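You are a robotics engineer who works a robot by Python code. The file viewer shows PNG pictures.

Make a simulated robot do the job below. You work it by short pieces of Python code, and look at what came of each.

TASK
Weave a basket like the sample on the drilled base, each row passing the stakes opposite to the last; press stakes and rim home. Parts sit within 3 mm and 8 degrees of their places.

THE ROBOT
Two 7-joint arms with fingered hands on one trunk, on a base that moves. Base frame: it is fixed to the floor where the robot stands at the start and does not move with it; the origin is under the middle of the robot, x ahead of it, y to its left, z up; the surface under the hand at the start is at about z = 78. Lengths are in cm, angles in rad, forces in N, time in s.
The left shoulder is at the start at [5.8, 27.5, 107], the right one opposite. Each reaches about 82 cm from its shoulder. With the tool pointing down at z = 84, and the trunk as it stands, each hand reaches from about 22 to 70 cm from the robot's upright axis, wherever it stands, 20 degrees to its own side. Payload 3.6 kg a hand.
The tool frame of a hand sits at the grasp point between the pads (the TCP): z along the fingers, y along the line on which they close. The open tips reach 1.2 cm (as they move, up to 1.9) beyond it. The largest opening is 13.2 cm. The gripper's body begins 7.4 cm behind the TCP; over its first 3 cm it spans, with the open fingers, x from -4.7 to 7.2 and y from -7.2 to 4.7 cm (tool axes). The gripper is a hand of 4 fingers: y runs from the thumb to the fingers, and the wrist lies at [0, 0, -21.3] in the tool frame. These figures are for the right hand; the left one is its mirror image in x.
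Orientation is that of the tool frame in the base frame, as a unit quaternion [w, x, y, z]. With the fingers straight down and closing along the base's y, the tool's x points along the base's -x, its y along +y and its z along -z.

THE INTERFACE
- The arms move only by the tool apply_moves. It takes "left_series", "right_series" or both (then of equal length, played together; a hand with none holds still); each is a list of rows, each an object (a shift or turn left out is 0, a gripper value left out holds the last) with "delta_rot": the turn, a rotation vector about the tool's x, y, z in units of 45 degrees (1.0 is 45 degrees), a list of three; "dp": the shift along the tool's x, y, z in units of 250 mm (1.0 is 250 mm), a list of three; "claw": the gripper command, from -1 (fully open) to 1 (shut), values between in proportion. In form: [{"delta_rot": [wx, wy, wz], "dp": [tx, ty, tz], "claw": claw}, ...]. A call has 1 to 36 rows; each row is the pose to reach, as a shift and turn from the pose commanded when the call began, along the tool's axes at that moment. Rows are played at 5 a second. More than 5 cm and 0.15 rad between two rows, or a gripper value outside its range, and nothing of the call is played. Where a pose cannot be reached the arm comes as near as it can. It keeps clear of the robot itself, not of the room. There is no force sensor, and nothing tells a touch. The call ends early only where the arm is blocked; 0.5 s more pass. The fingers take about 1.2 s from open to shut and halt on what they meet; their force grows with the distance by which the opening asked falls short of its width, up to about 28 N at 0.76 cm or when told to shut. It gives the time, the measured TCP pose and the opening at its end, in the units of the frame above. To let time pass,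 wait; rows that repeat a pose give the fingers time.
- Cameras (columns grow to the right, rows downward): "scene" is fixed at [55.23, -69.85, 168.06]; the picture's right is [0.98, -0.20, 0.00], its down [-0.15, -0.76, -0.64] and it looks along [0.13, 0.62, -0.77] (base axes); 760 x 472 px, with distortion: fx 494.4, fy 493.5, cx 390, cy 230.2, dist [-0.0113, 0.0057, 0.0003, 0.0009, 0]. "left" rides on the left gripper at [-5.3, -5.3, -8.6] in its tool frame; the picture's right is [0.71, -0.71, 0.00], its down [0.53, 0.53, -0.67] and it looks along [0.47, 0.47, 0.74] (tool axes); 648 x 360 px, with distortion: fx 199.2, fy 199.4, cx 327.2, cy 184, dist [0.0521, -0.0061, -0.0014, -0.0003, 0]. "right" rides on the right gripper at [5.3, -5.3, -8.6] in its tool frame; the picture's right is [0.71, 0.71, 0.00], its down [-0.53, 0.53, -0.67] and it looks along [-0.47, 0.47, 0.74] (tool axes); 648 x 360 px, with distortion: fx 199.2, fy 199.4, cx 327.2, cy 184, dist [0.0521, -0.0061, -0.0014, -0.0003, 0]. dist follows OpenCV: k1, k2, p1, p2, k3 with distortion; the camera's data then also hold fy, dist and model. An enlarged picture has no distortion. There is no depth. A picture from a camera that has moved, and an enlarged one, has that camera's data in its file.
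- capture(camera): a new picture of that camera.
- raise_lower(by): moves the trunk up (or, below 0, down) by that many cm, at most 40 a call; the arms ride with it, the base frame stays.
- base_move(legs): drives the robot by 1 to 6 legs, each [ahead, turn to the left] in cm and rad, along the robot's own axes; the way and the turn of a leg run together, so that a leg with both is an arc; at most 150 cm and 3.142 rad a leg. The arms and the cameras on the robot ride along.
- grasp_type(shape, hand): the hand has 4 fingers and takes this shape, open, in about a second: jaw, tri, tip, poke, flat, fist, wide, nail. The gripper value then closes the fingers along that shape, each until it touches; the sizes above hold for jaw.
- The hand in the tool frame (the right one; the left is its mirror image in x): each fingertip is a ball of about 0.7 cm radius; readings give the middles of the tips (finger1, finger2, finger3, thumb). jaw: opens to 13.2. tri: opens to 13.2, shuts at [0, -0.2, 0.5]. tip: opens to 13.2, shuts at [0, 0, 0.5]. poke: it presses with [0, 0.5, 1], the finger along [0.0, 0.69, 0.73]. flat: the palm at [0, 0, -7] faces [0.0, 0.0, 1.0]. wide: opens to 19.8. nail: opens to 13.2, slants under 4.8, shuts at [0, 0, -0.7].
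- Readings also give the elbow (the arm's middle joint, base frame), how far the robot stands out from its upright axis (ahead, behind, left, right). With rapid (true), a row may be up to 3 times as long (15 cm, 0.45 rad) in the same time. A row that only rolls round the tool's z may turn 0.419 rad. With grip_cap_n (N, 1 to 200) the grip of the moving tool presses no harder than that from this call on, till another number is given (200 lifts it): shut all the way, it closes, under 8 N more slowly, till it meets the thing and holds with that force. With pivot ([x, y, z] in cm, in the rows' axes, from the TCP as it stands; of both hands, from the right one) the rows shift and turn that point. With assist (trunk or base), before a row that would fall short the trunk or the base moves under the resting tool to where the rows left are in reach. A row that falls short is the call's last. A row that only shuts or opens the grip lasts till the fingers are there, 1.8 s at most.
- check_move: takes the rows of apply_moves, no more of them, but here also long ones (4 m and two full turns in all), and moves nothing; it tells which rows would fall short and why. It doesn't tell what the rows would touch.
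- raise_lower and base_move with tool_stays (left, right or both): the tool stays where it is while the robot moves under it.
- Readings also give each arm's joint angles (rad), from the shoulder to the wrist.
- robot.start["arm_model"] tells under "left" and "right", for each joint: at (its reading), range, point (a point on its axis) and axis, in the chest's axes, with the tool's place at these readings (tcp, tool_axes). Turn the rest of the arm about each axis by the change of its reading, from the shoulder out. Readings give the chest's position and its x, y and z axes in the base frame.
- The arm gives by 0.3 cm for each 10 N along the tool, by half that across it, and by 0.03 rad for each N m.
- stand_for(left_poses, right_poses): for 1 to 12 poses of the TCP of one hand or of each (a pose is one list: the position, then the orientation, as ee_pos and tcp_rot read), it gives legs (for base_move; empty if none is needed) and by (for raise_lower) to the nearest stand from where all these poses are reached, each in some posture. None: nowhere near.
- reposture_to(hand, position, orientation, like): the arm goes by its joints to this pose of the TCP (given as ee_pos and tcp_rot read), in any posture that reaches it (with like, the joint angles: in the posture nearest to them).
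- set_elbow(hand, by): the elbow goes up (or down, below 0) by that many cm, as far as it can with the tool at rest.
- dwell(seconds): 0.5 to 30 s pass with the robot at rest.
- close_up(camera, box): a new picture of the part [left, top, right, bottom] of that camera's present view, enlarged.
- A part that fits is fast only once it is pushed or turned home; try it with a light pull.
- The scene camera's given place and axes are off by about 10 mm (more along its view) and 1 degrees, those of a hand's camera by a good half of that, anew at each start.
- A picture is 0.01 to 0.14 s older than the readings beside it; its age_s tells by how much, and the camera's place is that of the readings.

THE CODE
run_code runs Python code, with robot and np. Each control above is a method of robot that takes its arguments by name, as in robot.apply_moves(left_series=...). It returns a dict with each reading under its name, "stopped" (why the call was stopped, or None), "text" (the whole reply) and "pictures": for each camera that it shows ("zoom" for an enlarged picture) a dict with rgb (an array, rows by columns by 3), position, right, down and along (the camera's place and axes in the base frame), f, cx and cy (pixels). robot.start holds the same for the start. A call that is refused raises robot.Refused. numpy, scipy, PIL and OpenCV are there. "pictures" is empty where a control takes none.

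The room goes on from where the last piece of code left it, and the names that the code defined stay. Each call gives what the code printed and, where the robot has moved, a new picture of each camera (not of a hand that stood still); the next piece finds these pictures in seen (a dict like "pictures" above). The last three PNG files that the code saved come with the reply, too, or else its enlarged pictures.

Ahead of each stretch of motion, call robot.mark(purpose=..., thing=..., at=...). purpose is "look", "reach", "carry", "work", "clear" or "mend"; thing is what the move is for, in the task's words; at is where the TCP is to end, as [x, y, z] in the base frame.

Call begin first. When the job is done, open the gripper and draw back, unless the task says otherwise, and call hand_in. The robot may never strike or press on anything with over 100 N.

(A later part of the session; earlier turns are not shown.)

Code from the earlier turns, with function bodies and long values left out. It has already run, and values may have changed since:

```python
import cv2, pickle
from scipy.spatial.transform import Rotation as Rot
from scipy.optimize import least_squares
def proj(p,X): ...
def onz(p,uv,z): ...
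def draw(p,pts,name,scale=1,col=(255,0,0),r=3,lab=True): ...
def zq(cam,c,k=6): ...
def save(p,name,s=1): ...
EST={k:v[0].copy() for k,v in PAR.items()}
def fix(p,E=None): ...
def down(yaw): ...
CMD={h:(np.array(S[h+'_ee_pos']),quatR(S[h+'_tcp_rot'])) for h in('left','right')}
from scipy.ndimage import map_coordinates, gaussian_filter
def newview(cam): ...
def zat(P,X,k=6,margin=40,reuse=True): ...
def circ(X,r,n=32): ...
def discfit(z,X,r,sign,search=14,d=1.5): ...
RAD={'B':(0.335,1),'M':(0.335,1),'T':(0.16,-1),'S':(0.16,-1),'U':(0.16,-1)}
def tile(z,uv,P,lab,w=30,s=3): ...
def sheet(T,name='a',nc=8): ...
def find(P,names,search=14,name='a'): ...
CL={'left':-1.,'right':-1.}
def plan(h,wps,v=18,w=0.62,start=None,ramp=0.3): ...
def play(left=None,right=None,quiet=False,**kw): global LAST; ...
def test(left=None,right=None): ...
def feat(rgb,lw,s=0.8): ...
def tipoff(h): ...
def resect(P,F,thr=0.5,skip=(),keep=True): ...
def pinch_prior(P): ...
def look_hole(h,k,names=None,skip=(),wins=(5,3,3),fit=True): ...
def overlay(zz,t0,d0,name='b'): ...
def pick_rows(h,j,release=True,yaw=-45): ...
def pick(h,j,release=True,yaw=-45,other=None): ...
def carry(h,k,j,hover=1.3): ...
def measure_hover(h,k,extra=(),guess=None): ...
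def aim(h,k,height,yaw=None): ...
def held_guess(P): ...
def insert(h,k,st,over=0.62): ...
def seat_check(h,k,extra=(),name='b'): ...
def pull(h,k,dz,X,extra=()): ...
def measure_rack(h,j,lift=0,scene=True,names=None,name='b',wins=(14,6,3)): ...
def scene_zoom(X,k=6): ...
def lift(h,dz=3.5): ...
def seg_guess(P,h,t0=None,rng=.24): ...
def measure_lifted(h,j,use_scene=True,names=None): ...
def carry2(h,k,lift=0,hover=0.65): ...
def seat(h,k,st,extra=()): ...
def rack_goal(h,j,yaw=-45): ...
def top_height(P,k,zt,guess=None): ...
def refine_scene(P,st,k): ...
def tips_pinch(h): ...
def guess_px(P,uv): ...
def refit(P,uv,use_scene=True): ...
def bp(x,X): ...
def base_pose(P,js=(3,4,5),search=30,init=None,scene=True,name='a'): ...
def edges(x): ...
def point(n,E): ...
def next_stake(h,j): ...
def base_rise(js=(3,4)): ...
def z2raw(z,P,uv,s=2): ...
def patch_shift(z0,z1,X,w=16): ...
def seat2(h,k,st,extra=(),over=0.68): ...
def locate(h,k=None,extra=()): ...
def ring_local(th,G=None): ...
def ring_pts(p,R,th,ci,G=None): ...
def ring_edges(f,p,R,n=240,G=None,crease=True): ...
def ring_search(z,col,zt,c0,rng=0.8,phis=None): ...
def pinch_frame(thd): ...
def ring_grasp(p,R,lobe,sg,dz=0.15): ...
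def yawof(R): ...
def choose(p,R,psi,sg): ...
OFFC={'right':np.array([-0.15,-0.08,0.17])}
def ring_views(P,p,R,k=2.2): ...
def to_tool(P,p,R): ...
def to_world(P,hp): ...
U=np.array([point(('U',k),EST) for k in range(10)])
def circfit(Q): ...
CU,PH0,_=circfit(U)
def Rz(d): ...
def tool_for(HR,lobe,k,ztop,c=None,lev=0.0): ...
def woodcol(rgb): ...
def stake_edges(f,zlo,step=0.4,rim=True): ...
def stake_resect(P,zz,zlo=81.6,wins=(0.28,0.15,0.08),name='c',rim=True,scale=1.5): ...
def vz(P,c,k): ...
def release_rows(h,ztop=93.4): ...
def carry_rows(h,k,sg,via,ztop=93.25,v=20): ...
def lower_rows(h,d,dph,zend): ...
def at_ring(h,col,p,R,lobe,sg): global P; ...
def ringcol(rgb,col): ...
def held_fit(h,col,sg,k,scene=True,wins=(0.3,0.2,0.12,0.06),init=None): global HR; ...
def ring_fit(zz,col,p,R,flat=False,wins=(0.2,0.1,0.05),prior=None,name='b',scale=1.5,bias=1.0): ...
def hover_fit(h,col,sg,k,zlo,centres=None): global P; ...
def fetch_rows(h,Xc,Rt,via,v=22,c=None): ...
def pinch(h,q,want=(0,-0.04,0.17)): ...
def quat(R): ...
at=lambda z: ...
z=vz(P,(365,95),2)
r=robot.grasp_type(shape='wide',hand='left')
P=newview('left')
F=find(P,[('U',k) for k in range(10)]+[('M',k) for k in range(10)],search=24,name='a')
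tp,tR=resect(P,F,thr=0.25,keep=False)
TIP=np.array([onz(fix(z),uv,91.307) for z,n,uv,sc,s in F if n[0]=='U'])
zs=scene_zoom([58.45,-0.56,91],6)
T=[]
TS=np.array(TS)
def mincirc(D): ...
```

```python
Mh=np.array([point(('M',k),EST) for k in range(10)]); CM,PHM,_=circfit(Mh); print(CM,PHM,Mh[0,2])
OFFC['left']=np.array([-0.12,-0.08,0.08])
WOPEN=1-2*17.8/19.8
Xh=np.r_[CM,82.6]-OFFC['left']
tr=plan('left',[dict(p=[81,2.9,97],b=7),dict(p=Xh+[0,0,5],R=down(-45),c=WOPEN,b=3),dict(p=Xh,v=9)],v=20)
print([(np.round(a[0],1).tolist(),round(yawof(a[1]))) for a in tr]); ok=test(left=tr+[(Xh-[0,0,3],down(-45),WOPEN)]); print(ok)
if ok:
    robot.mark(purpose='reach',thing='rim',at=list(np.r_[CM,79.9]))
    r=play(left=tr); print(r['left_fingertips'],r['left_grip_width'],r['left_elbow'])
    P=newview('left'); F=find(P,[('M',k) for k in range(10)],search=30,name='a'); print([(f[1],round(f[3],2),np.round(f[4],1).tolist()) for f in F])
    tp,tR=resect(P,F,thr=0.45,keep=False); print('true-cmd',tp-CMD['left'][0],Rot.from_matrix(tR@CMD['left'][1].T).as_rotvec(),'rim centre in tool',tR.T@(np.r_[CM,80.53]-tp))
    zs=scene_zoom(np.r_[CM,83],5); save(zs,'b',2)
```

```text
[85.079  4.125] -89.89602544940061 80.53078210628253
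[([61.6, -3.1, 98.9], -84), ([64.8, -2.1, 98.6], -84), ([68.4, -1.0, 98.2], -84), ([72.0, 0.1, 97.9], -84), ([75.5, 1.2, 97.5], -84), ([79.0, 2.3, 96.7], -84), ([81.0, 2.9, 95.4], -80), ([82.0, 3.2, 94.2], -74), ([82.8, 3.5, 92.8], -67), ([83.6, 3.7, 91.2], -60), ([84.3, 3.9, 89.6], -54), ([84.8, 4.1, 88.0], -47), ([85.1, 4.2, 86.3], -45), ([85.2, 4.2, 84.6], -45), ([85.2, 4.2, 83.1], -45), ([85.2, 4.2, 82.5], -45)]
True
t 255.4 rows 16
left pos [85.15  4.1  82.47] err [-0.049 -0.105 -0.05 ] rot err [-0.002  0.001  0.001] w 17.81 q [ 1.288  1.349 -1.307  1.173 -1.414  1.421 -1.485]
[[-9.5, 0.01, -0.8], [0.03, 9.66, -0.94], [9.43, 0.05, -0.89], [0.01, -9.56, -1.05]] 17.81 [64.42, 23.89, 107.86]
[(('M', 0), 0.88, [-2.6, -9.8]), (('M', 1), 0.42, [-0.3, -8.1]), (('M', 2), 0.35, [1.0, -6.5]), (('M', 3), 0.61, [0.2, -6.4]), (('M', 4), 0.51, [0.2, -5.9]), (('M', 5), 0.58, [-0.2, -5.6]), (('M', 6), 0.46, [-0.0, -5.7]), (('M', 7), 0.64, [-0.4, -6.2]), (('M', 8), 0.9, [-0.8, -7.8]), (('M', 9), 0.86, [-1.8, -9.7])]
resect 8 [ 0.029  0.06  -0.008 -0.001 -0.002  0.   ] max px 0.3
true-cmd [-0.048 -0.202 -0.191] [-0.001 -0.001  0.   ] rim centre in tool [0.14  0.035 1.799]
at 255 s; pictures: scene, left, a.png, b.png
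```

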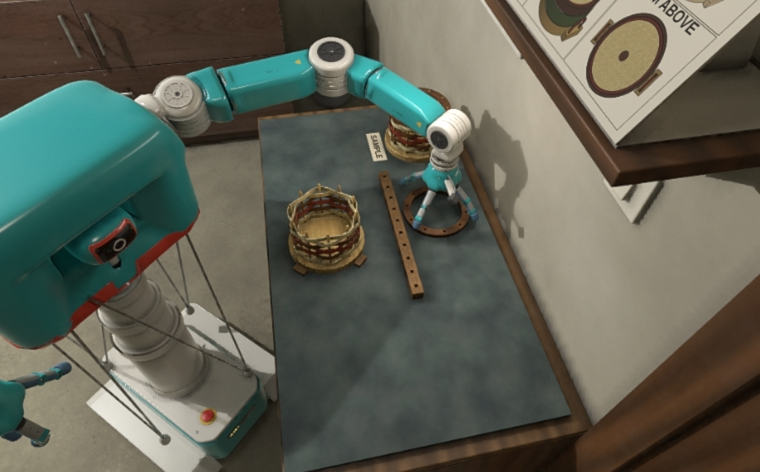

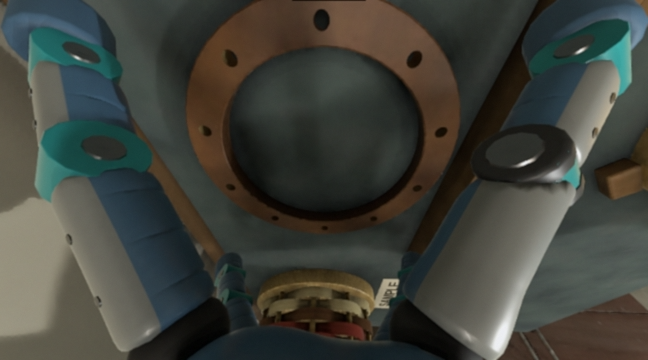

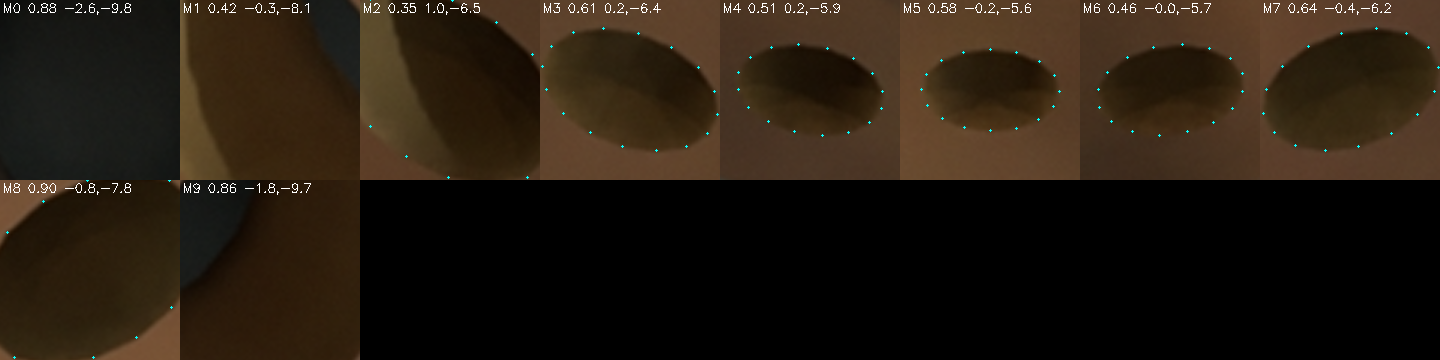

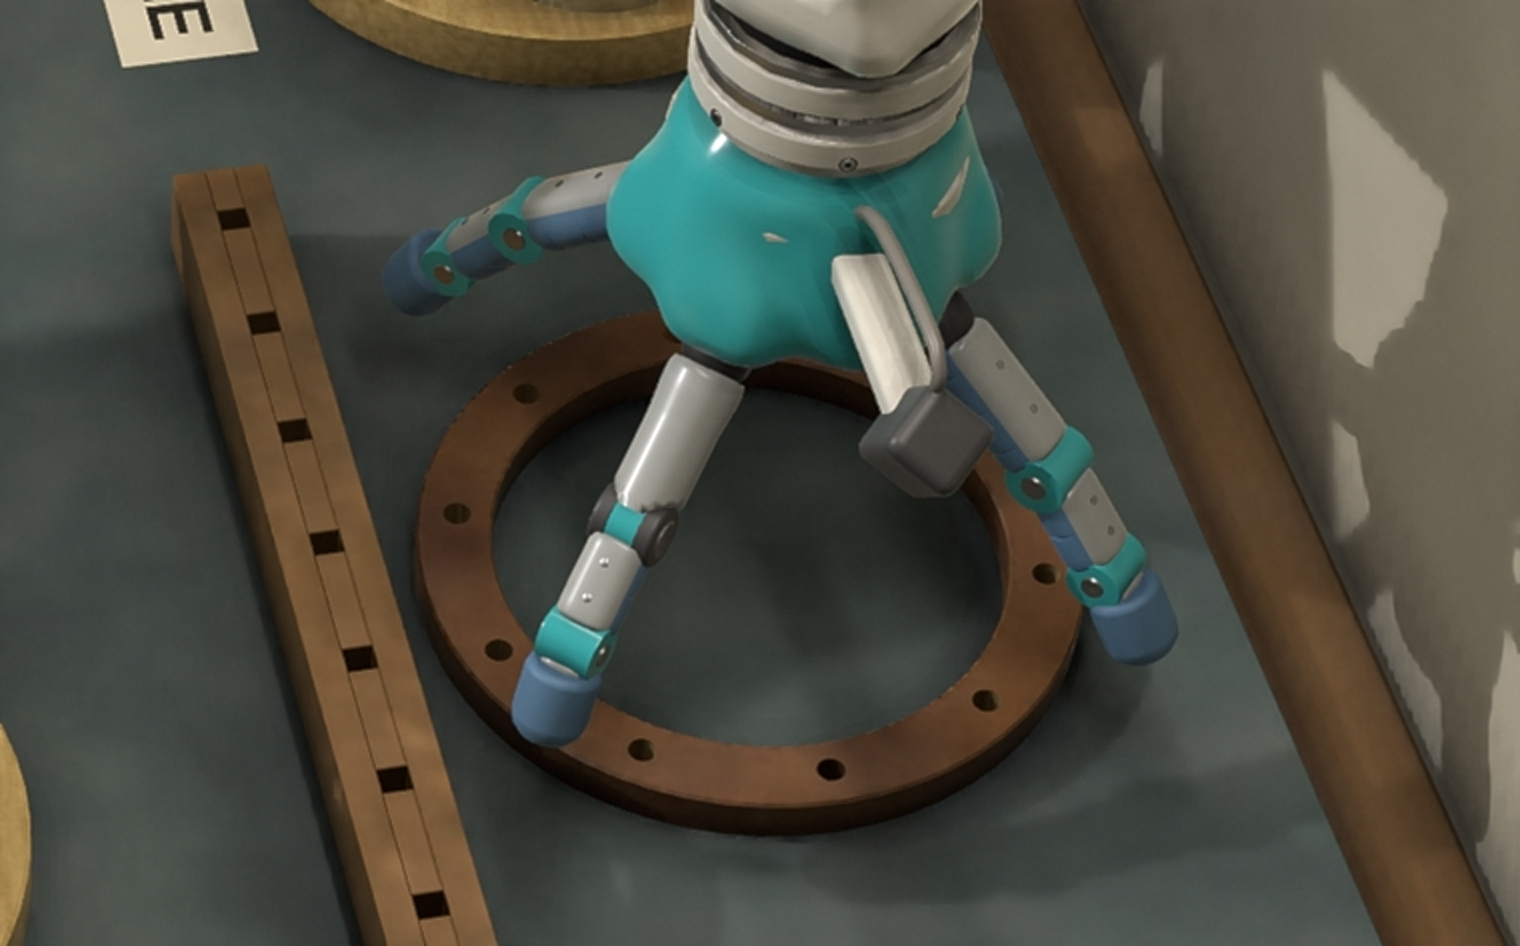

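```python
c0,Rc0=CMD['left']; p=c0+np.r_[CM-tp[:2],79.9-tp[2]]
robot.mark(purpose='reach',thing='rim',at=list(np.r_[CM,79.9]))
r=play(left=plan('left',[dict(p=p,v=4)])+[(p,Rc0,1.0)],grip_cap_n=12); print(r['left_fingertips'],r['left_grip_width'])
def rim_pts(pm,Rm): return pm+(Mh-np.r_[CM,80.531])@Rm.T
def rim_fit(P,pm,Rm,scene=False,search=30,name='a',thr=0.3):
    H=rim_pts(pm,Rm); O=[];T=[]
    for k in range(10):
        z=zat(P,H[k],k=4,margin=35)
        if z is None: continue
        uv,sc,s,C=discfit(z,H[k],0.335,1,search=search); T.append(cv2.resize(tile(z,uv,C,'M%d %.2f'%(k,sc)),None,fx=1,fy=1))
        if sc>thr and 15<uv[1]<345: O.append((fix(z),k,uv))
    if scene:
        zs=scene_zoom(pm,6)
        for k in scene:
            uv,sc,s,C=discfit(zs,H[k],0.335,1,search=7); T.append(tile(zs,uv,C,'s%d %.2f'%(k,sc)))
            if sc>0.45: O.append((fix(zs),k,uv))
    if name: sheet(T,name)
    un=lambda x:(pm+x[:3],Rot.from_rotvec(x[3:]).as_matrix()@Rm)
    res=lambda x:np.concatenate([proj(f,rim_pts(*un(x))[k])[0]-uv for f,k,uv in O])
    s=least_squares(res,np.zeros(6),loss='soft_l1',f_scale=0.7,x_scale=[.02]*3+[.003]*3); pm,Rm=un(s.x)
    print('rim',pm,'rot',Rot.from_matrix(Rm).as_rotvec(),'n',len(O),'max px %.1f'%np.abs(s.fun).max()); return pm,Rm
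P=newview('left'); pm,Rm=rim_fit(P,np.r_[CM,80.531],np.eye(3)); HM=to_tool(P,pm,Rm); print(HM[0])
zs=scene_zoom(np.r_[CM,83],5); save(zs,'b',2); draw(zs,proj(fix(zs),Mh),'b',2)
```

```text
t 258.2 rows 6
left pos [85.03  4.23 80.17] err [-0.097 -0.097  0.079] rot err [0.    0.    0.001] w 15.66 q [ 1.246  1.332 -1.312  1.169 -1.421  1.372 -1.485]
[[-8.42, 0.03, -0.23], [-0.07, 8.27, -0.03], [8.38, 0.02, -0.23], [-0.01, -8.42, -0.16]] 15.66
rim [85.142  4.391 80.674] rot [-0.002  0.004  0.001] n 6 max px 0.6
[ 0.066  0.085 -0.642]
at 258 s; pictures: scene, left, a.png, b.png
```

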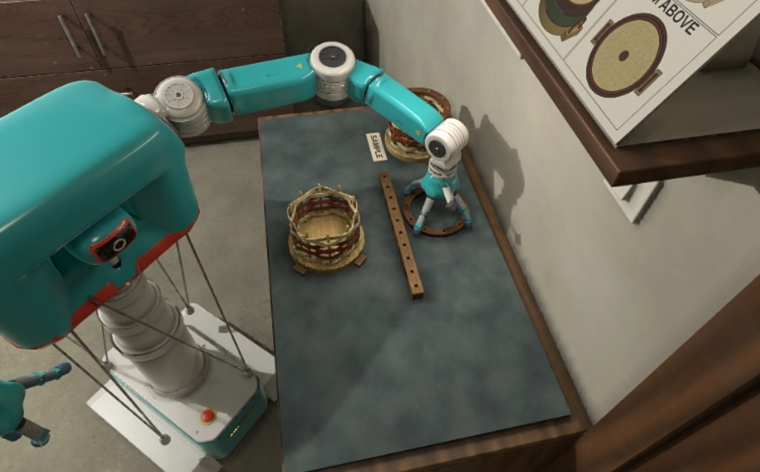

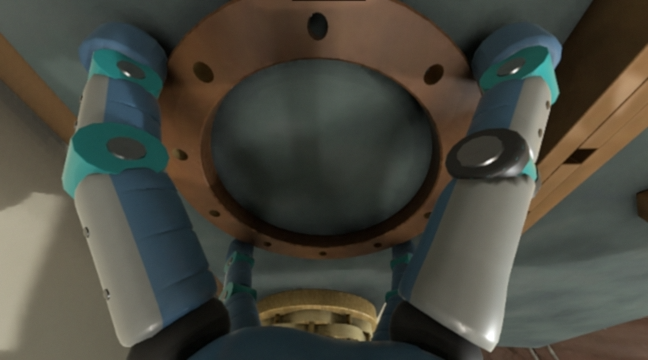

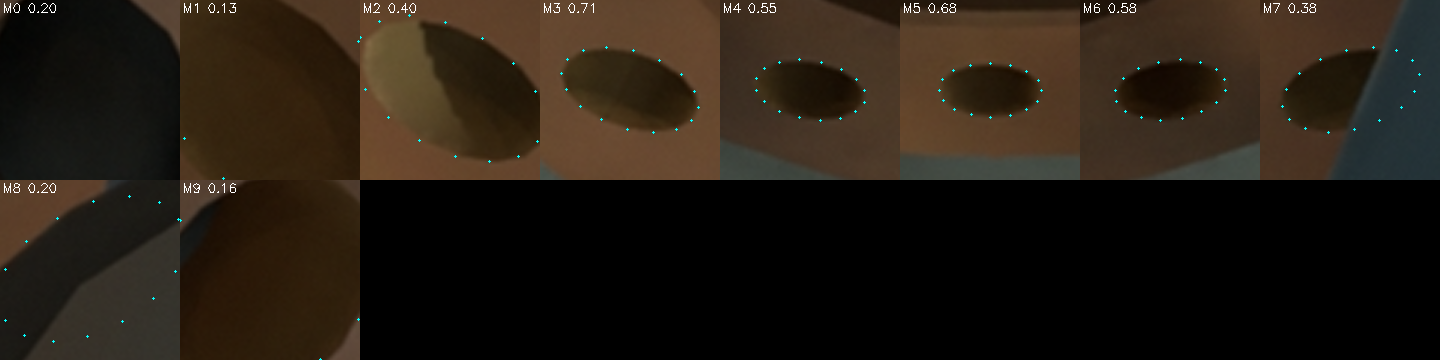

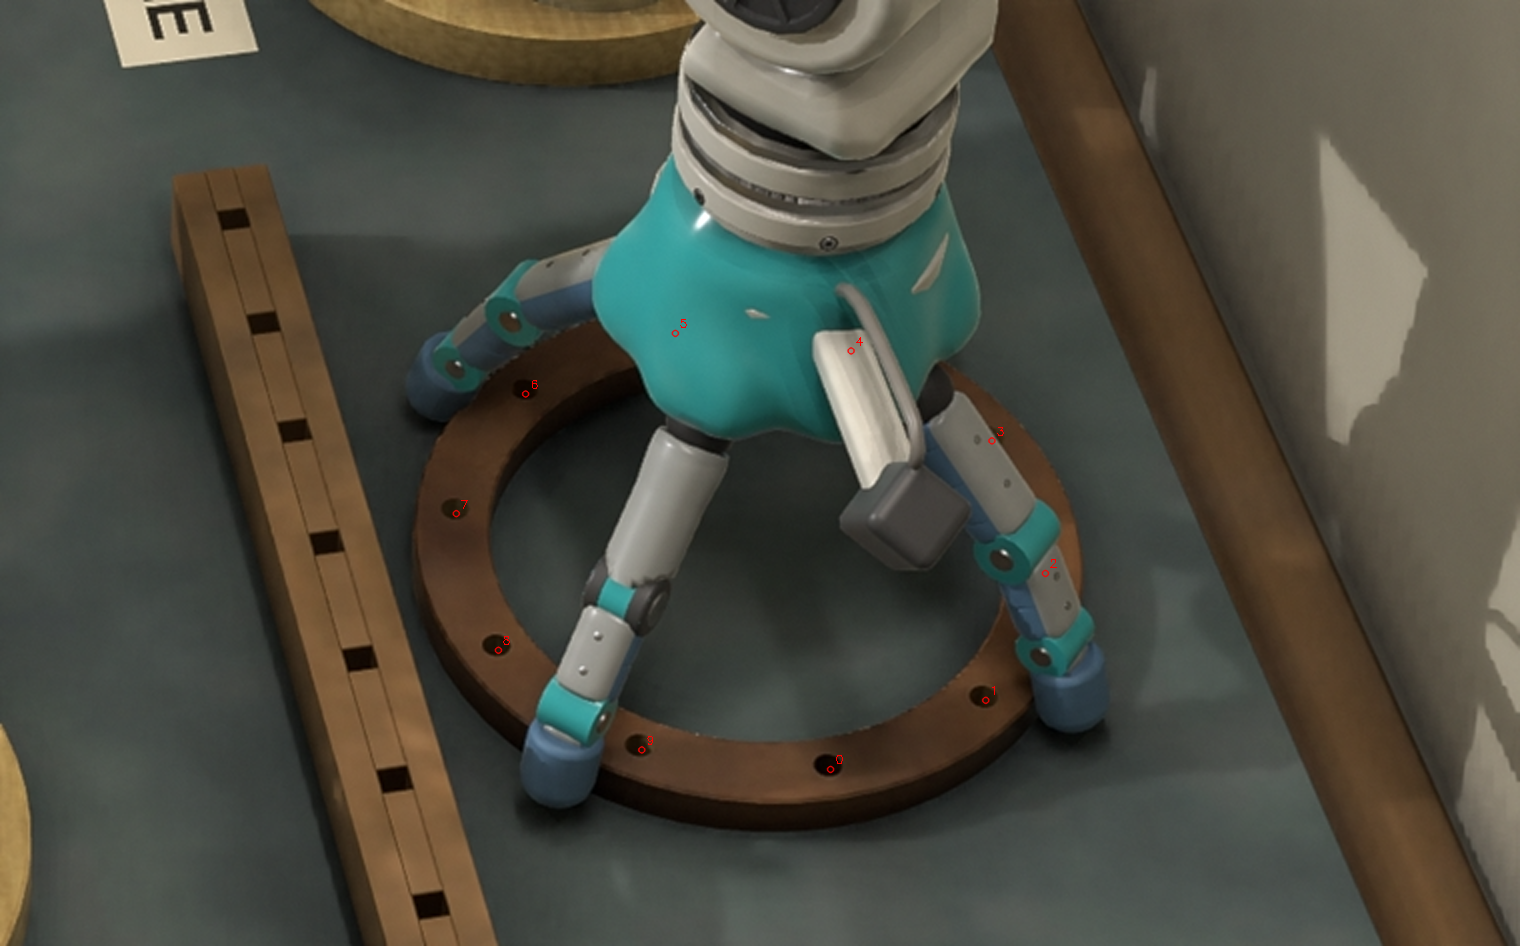

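```python
c0,Rc0=CMD['left']
robot.mark(purpose='carry',thing='rim',at=list(c0+[0,0,3]))
r=play(left=plan('left',[dict(p=c0+[0,0,0.8],v=4),dict(p=c0+[0,0,3],v=7)])); print(r['left_fingertips'],r['left_grip_width'])
P=newview('left'); pm,Rm=to_world(P,HM); pm,Rm=rim_fit(P,pm,Rm,search=30); HM=to_tool(P,pm,Rm); print(HM[0])
pm,Rm=rim_fit(P,pm,Rm,search=14); HM=to_tool(P,pm,Rm); print(HM[0],Rot.from_matrix(down(-45)@HM[1]).as_rotvec())
zs=scene_zoom(np.r_[CM,85],5); save(zs,'b',2)
```

```text
t 259.5 rows 5
left pos [85.    4.26 83.  ] err [-0.127 -0.067 -0.091] rot err [-0.002  0.001  0.001] w 15.5 q [ 1.29   1.358 -1.297  1.185 -1.415  1.431 -1.482]
[[-8.29, -0.05, -0.06], [0.05, 8.2, -0.13], [8.3, 0.05, -0.09], [-0.02, -8.27, -0.17]] 15.5
rim [85.047  4.243 83.463] rot [-0.004  0.002 -0.002] n 9 max px 1.5
[ 0.089  0.048 -0.497]
rim [85.044  4.246 83.459] rot [-0.003  0.003 -0.002] n 9 max px 0.7
[ 0.093  0.048 -0.494] [-0.     0.003 -0.003]
at 260 s; pictures: scene, left, a.png, b.png
```

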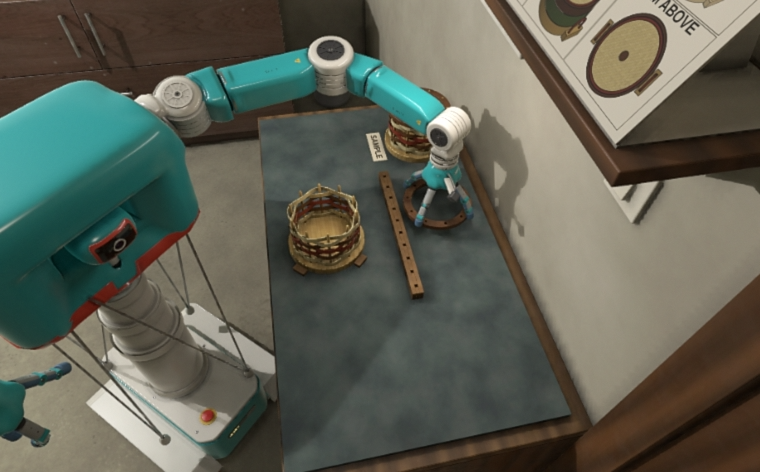

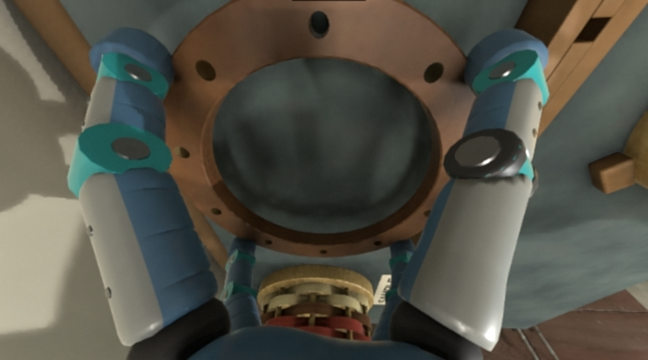

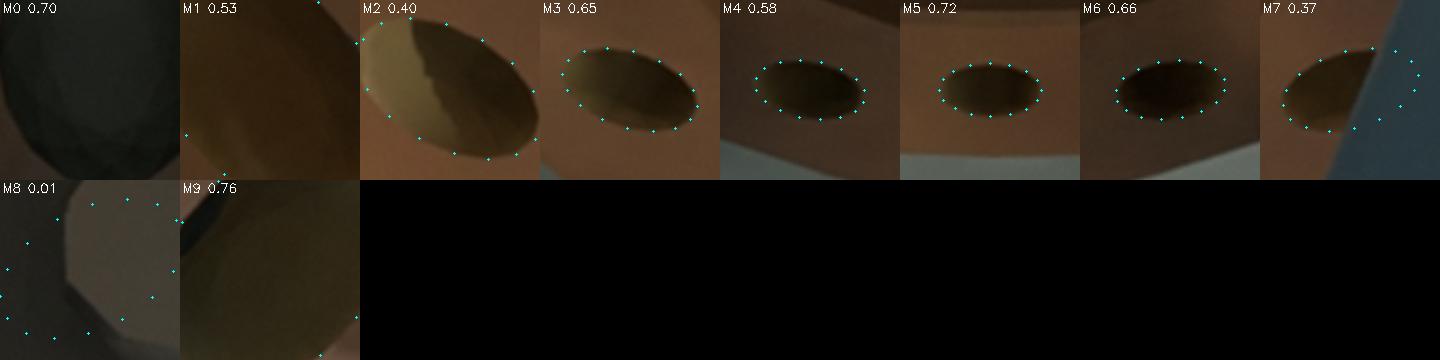

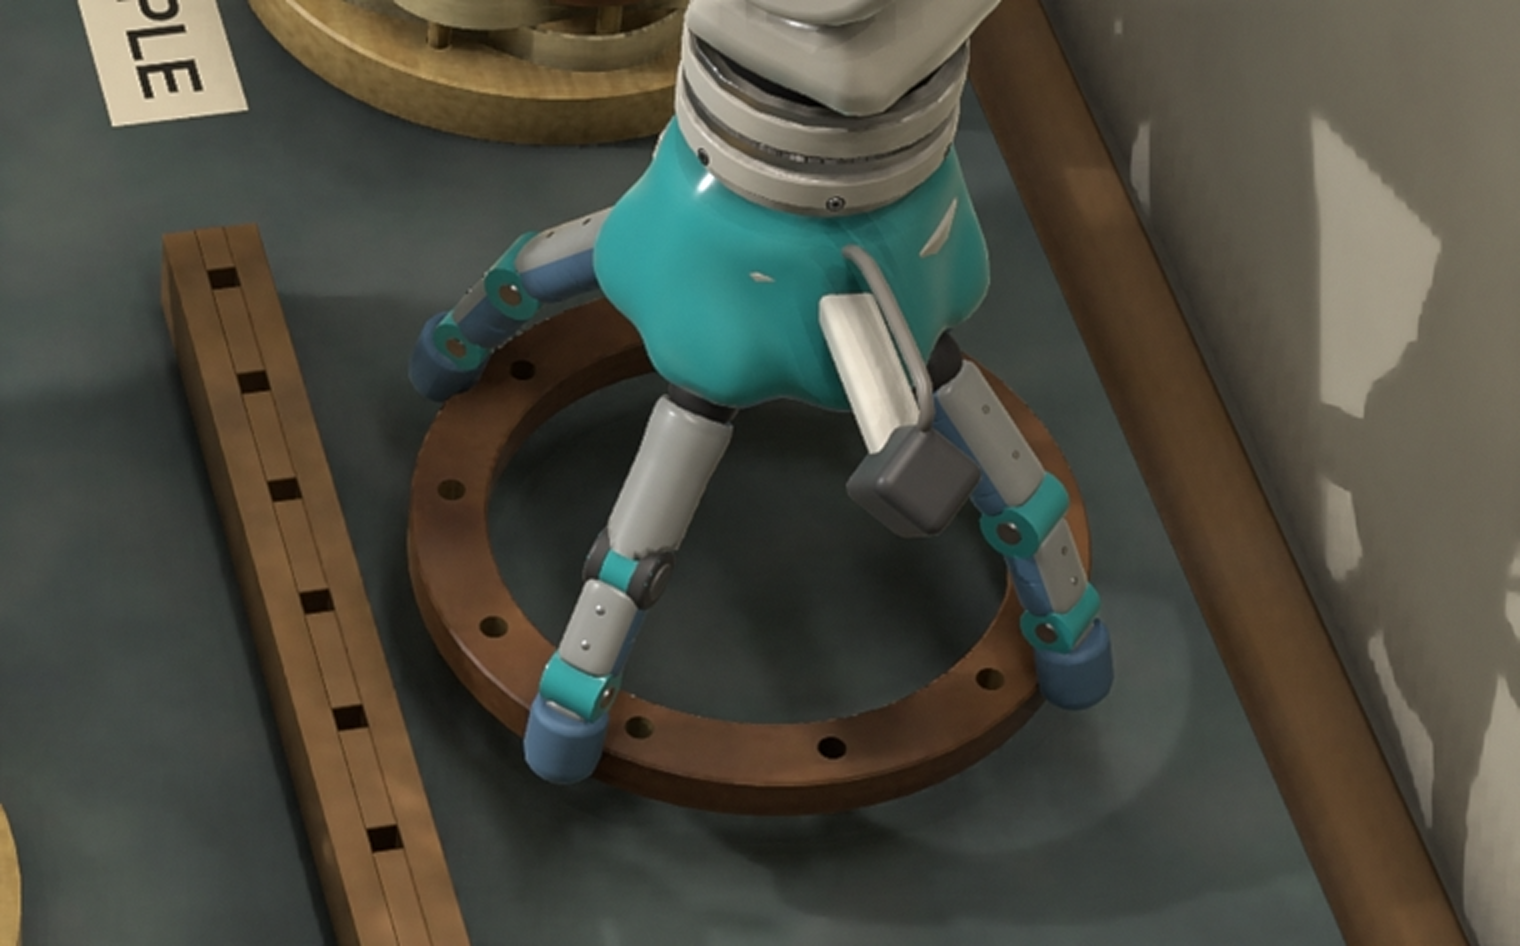

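```python
c0,Rc0=CMD['left']; Rn=Rz(0.25)@Rc0
OFFC['left']=np.array([-0.1,-0.17,-0.08])
tgt=np.r_[CU,93.3]-Rn@HM[0]; e=tgt-OFFC['left']; print(tgt,e)
tr=plan('left',[dict(p=[82,3.7,95.0],b=7),dict(p=e+[5,0.9,1.3],R=Rn,b=4),dict(p=e,v=8)],v=18)
print([(round(np.linalg.norm(a[0][:2]-CU),1),round(a[0][2]-0.75,1)) for a in tr]); ok=test(left=tr+[(e-[0,0,3.5],Rn,1.0)]); print(ok)
if ok:
    robot.mark(purpose='carry',thing='rim',at=list(tgt))
    r=play(left=tr); print(r['left_fingertips'],r['left_grip_width'],r['left_elbow'])
    P=newview('left'); save(P,'c',2); pm,Rm=to_world(P,HM); pm,Rm=rim_fit(P,pm,Rm,search=20); HM=to_tool(P,pm,Rm); print(HM[0])
    zs=scene_zoom(np.r_[CU,90],6); save(zs,'b',2)
```

```text
[58.485 -0.665 92.806] [58.585 -0.495 92.886]
[(np.float64(26.8), np.float64(83.5)), (np.float64(26.0), np.float64(86.7)), (np.float64(24.9), np.float64(90.1)), (np.float64(22.7), np.float64(92.8)), (np.float64(19.3), np.float64(93.9)), (np.float64(15.8), np.float64(93.9)), (np.float64(12.2), np.float64(93.7)), (np.float64(8.6), np.float64(93.6)), (np.float64(5.2), np.float64(93.3)), (np.float64(3.6), np.float64(93.0)), (np.float64(2.1), np.float64(92.6)), (np.float64(0.7), np.float64(92.3)), (np.float64(0.1), np.float64(92.1))]
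True
t 262.6 rows 13
left pos [58.65 -0.57 92.89] err [ 0.065 -0.075  0.004] rot err [ 0.001  0.002 -0.001] w 15.5 q [ 1.536  1.546 -1.208  2.218 -1.279  1.541 -0.559]
[[-8.29, -0.05, -0.06], [0.05, 8.2, -0.13], [8.3, 0.05, -0.09], [-0.02, -8.27, -0.17]] 15.5 [62.35, 27.94, 114.44]
rim [58.661 -0.47  93.231] rot [-0.001  0.005  0.001] n 8 max px 2.9
[ 0.078  0.037 -0.486]
at 263 s; pictures: scene, left, c.png, a.png, b.png
```

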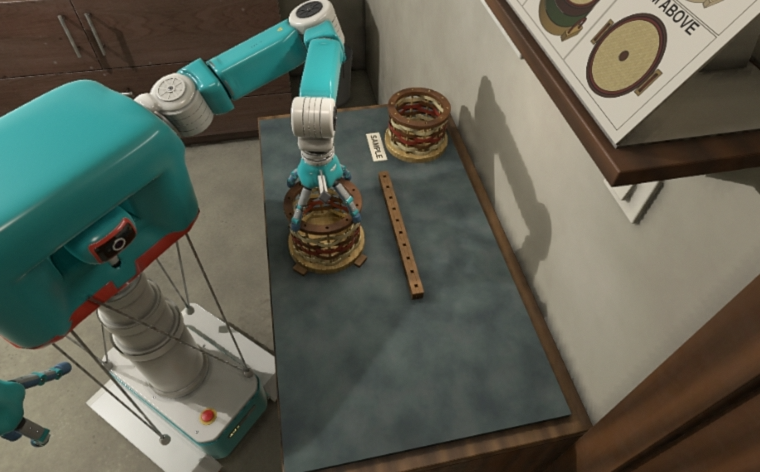

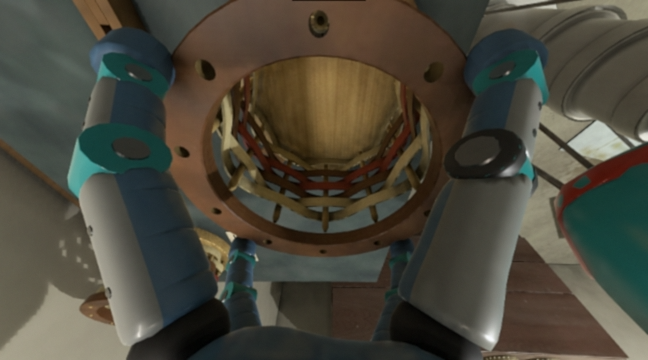

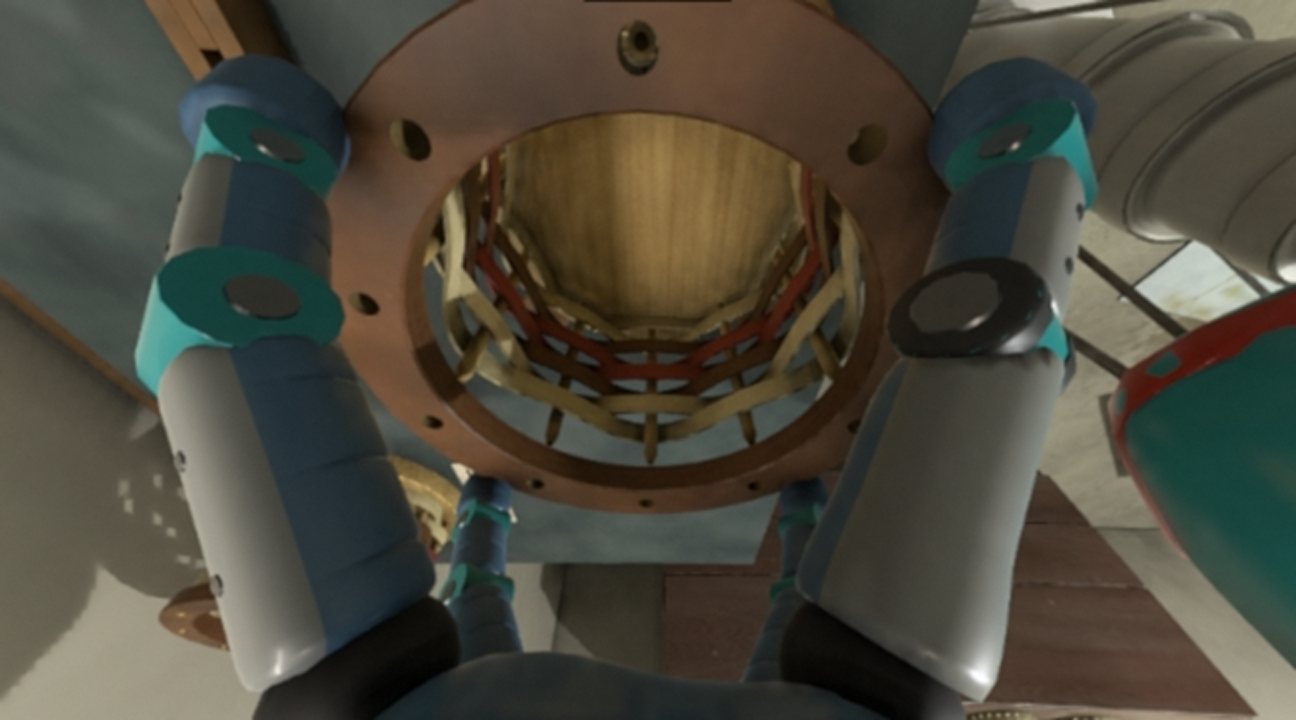

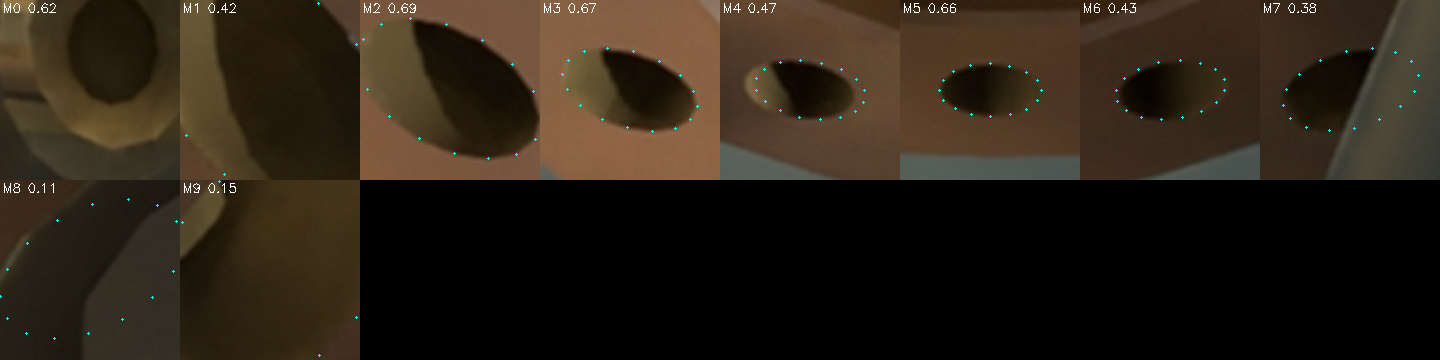

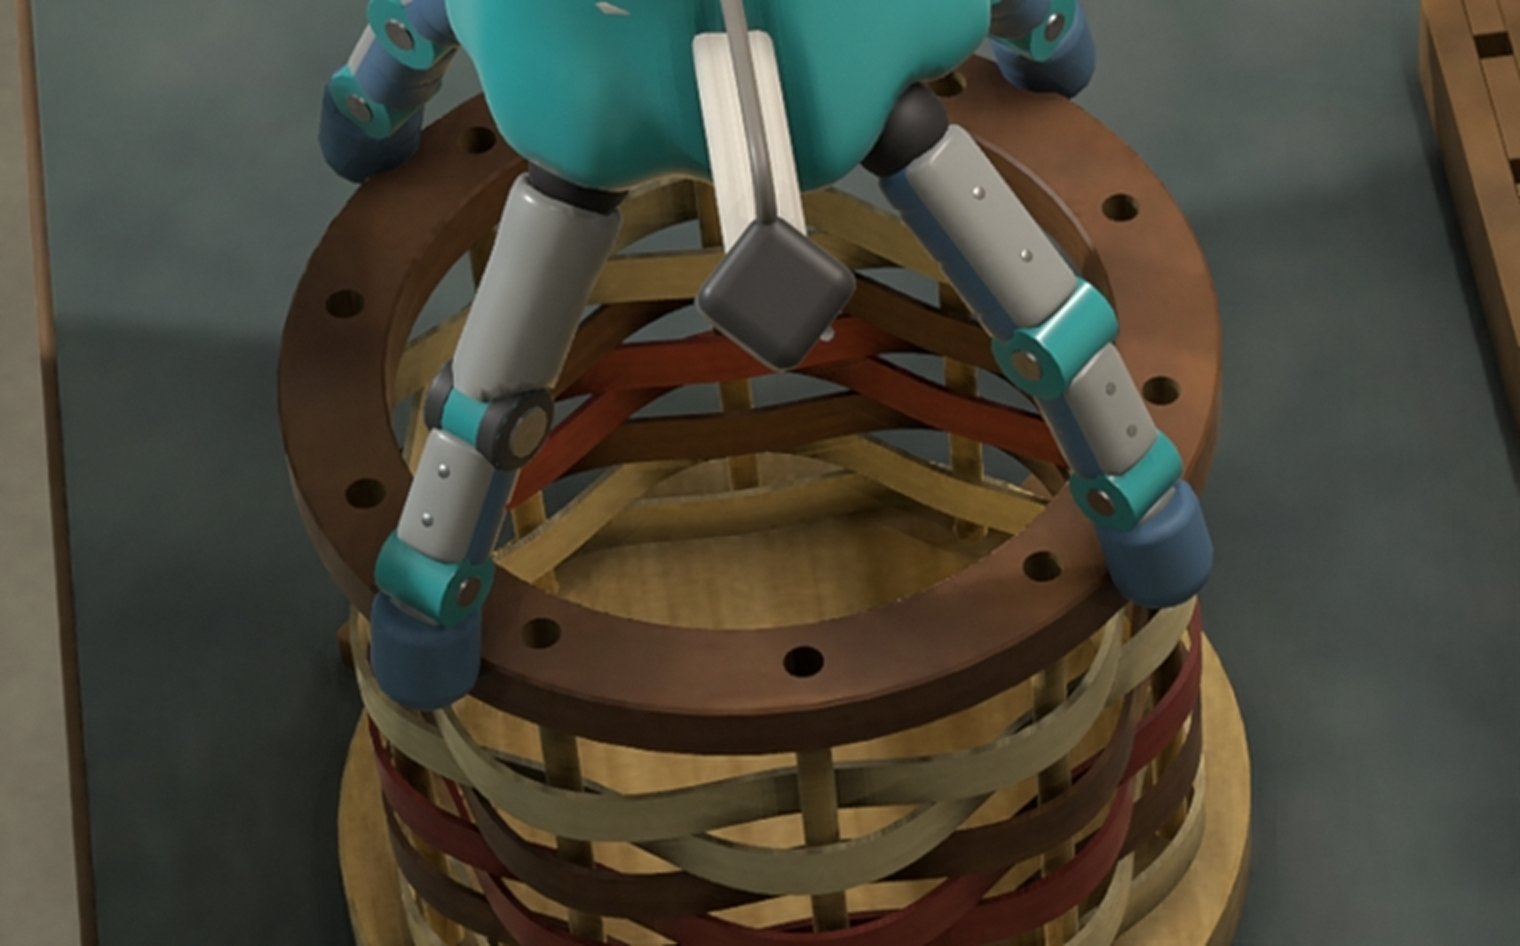

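```python
def tipfit(z,X,search=14):
    """fit the outline of a stake's tapered end (seen from above at a slant)"""
    f=fix(z); Q=np.r_[proj(f,circ(X,0.15)),proj(f,circ(X-[0,0,0.5],0.3)),proj(f,circ(X-[0,0,1.0],0.3))]
    hull=cv2.convexHull(Q.astype(np.float32))[:,0,:].astype(float); c=proj(f,X)[0]; ax=proj(f,X-[0,0,1.0])[0]; L=np.linalg.norm(ax-c); u=(ax-c)/L
    seg=np.roll(hull,-1,0)-hull; Pn=[];N=[]
    for a,s in zip(hull,seg):
        l=np.linalg.norm(s); n=np.array([s[1],-s[0]])/l; n*=np.sign(n@(a+s/2-hull.mean(0)))
        for t in np.arange(0.5,l,1.0) if l>1 else [l/2]: Pn.append(a+s*t/l); N.append(n)
    Pn=np.array(Pn);N=np.array(N); m=((Pn-c)@u<0.85*L)&(N@u<0.3); Pn=Pn[m];N=N[m]
    Fe=feat(z['rgb'],0.7)
    def sc(S):
        a=Pn+N*1.5+S[:,None,:]; b=Pn-N*1.5+S[:,None,:]
        v=np.sqrt(sum((map_coordinates(Fe[...,i],[a[...,1],a[...,0]],order=1,mode='nearest')-map_coordinates(Fe[...,i],[b[...,1],b[...,0]],order=1,mode='nearest'))**2 for i in range(3)))
        return np.sqrt(v).mean(1)
    G=np.array([(i,j) for i in range(-search,search+1) for j in range(-search,search+1)],float); s0=G[sc(G).argmax()]
    G=s0+np.array([(i,j) for i in np.arange(-1,1.01,.2) for j in np.arange(-1,1.01,.2)]); v=sc(G); s=G[v.argmax()]
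    return c+s,float(v.max()),s,Pn+s
def bigtile(z,uv,C,txt,w=60,sc=3,gain=1.0):
    u,v=np.round(uv).astype(int); im=np.pad(z['rgb'],((w,w),(w,w),(0,0)))[v:v+2*w,u:u+2*w]; im=cv2.resize(np.clip(im*gain,0,255).astype(np.uint8),None,fx=sc,fy=sc,interpolation=cv2.INTER_CUBIC)
    for Ci,col in zip(C,[(0,255,255),(255,0,255),(0,255,0)]):
        for q in Ci[::2] if len(Ci)>40 else Ci: cv2.circle(im,tuple(int(round(a)) for a in (q-[u-w,v-w]+.5)*sc-.5),1,col,-1)
    cv2.putText(im,txt,(3,14),0,0.5,(255,255,255),1); return im
def z6(P,X): 
    z=zq(P['cam'],proj(fix(P),X)[0],6); z['view']=P['view']; return z
def tips_view(P,ks=(3,4,5,6,7),search=22):
    O=[];T=[]
    z=z6(P,TIP[0]); uv,sc,s,C=discfit(z,TIP[0],0.14,1,search=search+10); O.append((z,0,uv)); T.append(bigtile(z,uv,[C],'U0 %.2f'%sc,gain=1.6)); print(0,sc,s)
    for k in ks:
        z=z6(P,TIP[k]); uv,sc,s,C=tipfit(z,TIP[k],search); O.append((z,k,uv)); T.append(bigtile(z,uv,[C],'U%d %.2f'%(k,sc),gain=1.6)); print(k,round(sc,2),s)
    T+=[0*T[0]]*(-len(T)%3); save(np.vstack([np.hstack(T[i:i+3]) for i in range(0,len(T),3)]),'a'); return O
O=tips_view(P)
```

```text
0 0.7275288402180884 [-24.   22.4]
3 5.41 [-6.   9.6]
4 8.18 [-4.4  4.4]
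5 8.87 [-5.4  2.8]
6 8.36 [-7.8  1.2]
7 4.68 [-21.8 -15.2]
at 263 s; pictures: a.png
```

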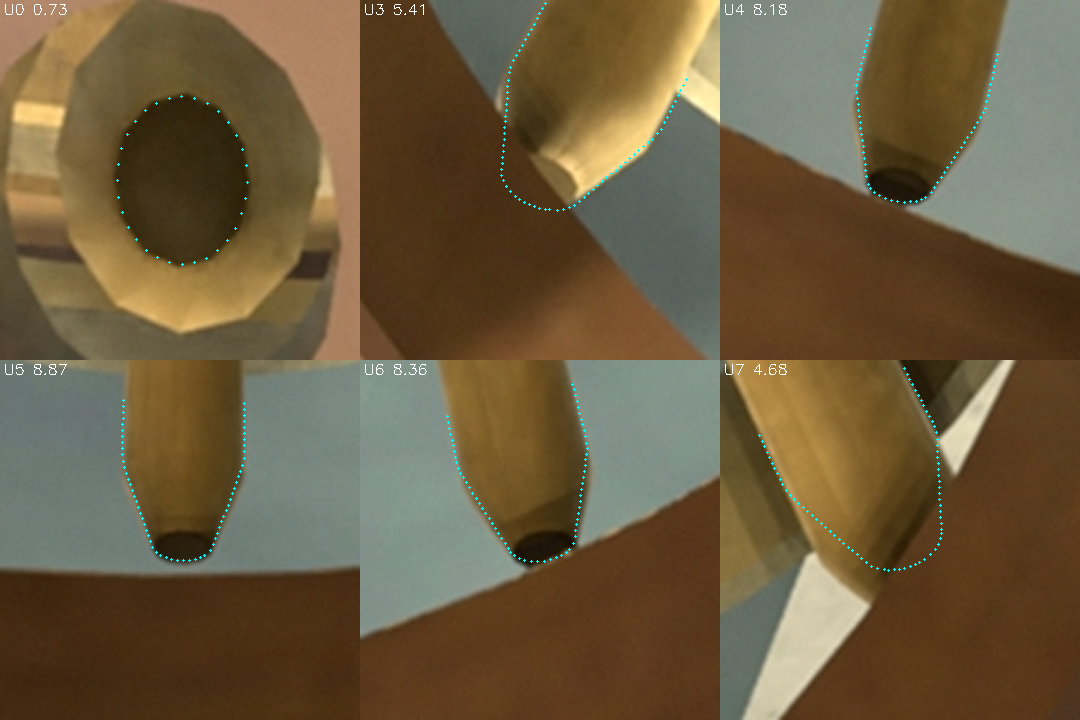

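```python
HM0=HM
def rim_state(P,O,HM,ws=1.0,holes=(0,1,2,3,6,7,8,9),show=True):
    key='V'+P['view']; EST.setdefault(key,np.zeros(6)); pm,Rm=to_world(P,HM); H=rim_pts(pm,Rm); zs=scene_zoom(np.r_[CU,91],6); S=[];T=[]
    for k in holes:
        uv,sc,s,C=discfit(zs,H[k],0.335,1,search=9); T.append(tile(zs,uv,C,'s%d %.2f'%(k,sc)))
        if sc>0.5: S.append((k,uv))
    if show: sheet(T,'b')
    fs=fix(zs)
    def res(x):
        EST[key]=x; H=rim_pts(*to_world(P,HM))
        return np.r_[np.concatenate([(proj(fix(z),TIP[k])[0]-uv)/1.0 for z,k,uv in O] or [np.zeros(1)]),np.concatenate([ws*(proj(fs,H[k]+[-0.02,0,0])[0]-uv)/0.6 for k,uv in S]),x/np.array([.2,.2,.2,.004,.004,.004])]
    s=least_squares(res,EST[key].copy(),loss='soft_l1',f_scale=2,x_scale=[.02]*3+[.002]*3); res(s.x); pm,Rm=to_world(P,HM)
    Hb=rim_pts(pm-1.2*Rm[:,2],Rm); D=(TIP-Hb)[:,:2]; x,m=mincirc(D)
    print('rim top',pm,'rot',Rot.from_matrix(Rm).as_rotvec(),'| shift needed',x[:2],'turn %.4f'%x[2],'worst now %.3f after %.3f'%(np.linalg.norm(D,axis=1).max(),m),'gap',np.round((Hb-TIP)[:,2].min(),2),'res',np.round(np.abs(s.fun).max(),1))
    return pm,Rm,x,D
O5=[o for o in O if o[1]!=7]
for ws in(0.0,1.0): pm,Rm,x,D=rim_state(P,O5,HM,ws)
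print(np.round(D,2).tolist())
_=rim_state(P,[],HM); pm,Rm,x,D=rim_state(P,O5,HM,1.0)
```

```text
rim top [58.548 -0.588 93.247] rot [ 0.002  0.009 -0.005] | shift needed [-0.072 -0.001] turn 0.0073 worst now 0.162 after 0.076 gap 0.68 res 1.6
rim top [58.542 -0.587 93.242] rot [ 0.002  0.006 -0.004] | shift needed [-0.069 -0.001] turn 0.0071 worst now 0.158 after 0.076 gap 0.69 res 3.2
[[-0.0, 0.04], [-0.05, 0.05], [-0.08, 0.07], [-0.15, 0.0], [-0.09, 0.1], [-0.13, 0.07], [-0.16, -0.03], [-0.08, -0.05], [-0.12, -0.06], [0.03, 0.01]]
rim top [58.546 -0.447 93.089] rot [ 0.002  0.004 -0.004] | shift needed [-0.076 -0.143] turn 0.0064 worst now 0.231 after 0.076 gap 0.55 res 3.1
rim top [58.542 -0.587 93.243] rot [ 0.001  0.006 -0.004] | shift needed [-0.069 -0.001] turn 0.0071 worst now 0.158 after 0.076 gap 0.69 res 3.5
at 263 s; pictures: b.png
```

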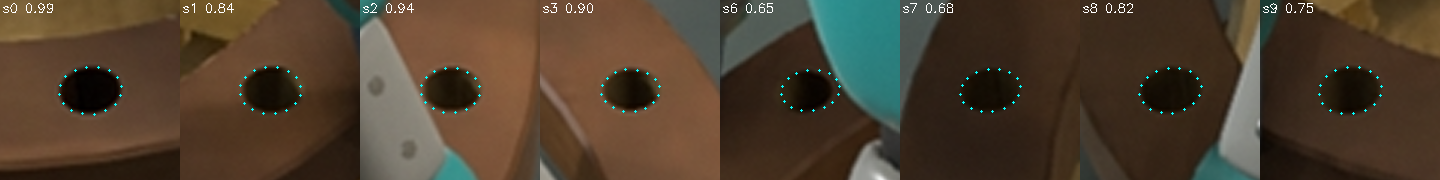

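```python
c0,Rc0=CMD['left']; Rn=Rot.from_rotvec([-0.001,-0.005,0.007]).as_matrix()@Rc0; p=c0+[-0.07,0,-0.5]
robot.mark(purpose='carry',thing='rim',at=list(np.r_[CU,92.25]))
r=play(left=plan('left',[dict(p=p,R=Rn,v=2)])); print(r['left_fingertips'])
P=newview('left'); O=tips_view(P,ks=(4,5,6),search=16); pm,Rm,x,D=rim_state(P,O,HM); print(np.round(D,2).tolist())
```

```text
t 263.4 rows 3
left pos [58.56 -0.55 92.46] err [ 0.045 -0.055  0.074] rot err [0.002 0.002 0.001] w 15.65 q [ 1.527  1.546 -1.213  2.231 -1.297  1.531 -0.541]
[[-8.29, -0.05, -0.06], [0.05, 8.2, -0.13], [8.3, 0.05, -0.09], [-0.02, -8.27, -0.17]]
0 0.44746600547531273 [-15.3  27. ]
4 5.38 [  6.8 -17. ]
5 6.04 [ -1. -17.]
6 5.58 [ -8.6 -17. ]
rim top [58.495 -0.647 92.98 ] rot [ 0.024 -0.006  0.003] | shift needed [-0.037  0.033] turn -0.0005 worst now 0.114 after 0.075 gap 0.3 res 9.0
[[-0.02, 0.07], [-0.06, 0.05], [-0.06, 0.05], [-0.1, -0.02], [-0.01, 0.1], [-0.04, 0.11], [-0.08, 0.04], [-0.03, 0.03], [-0.1, 0.02], [0.02, 0.08]]
at 263 s; pictures: scene, left, a.png, b.png
```

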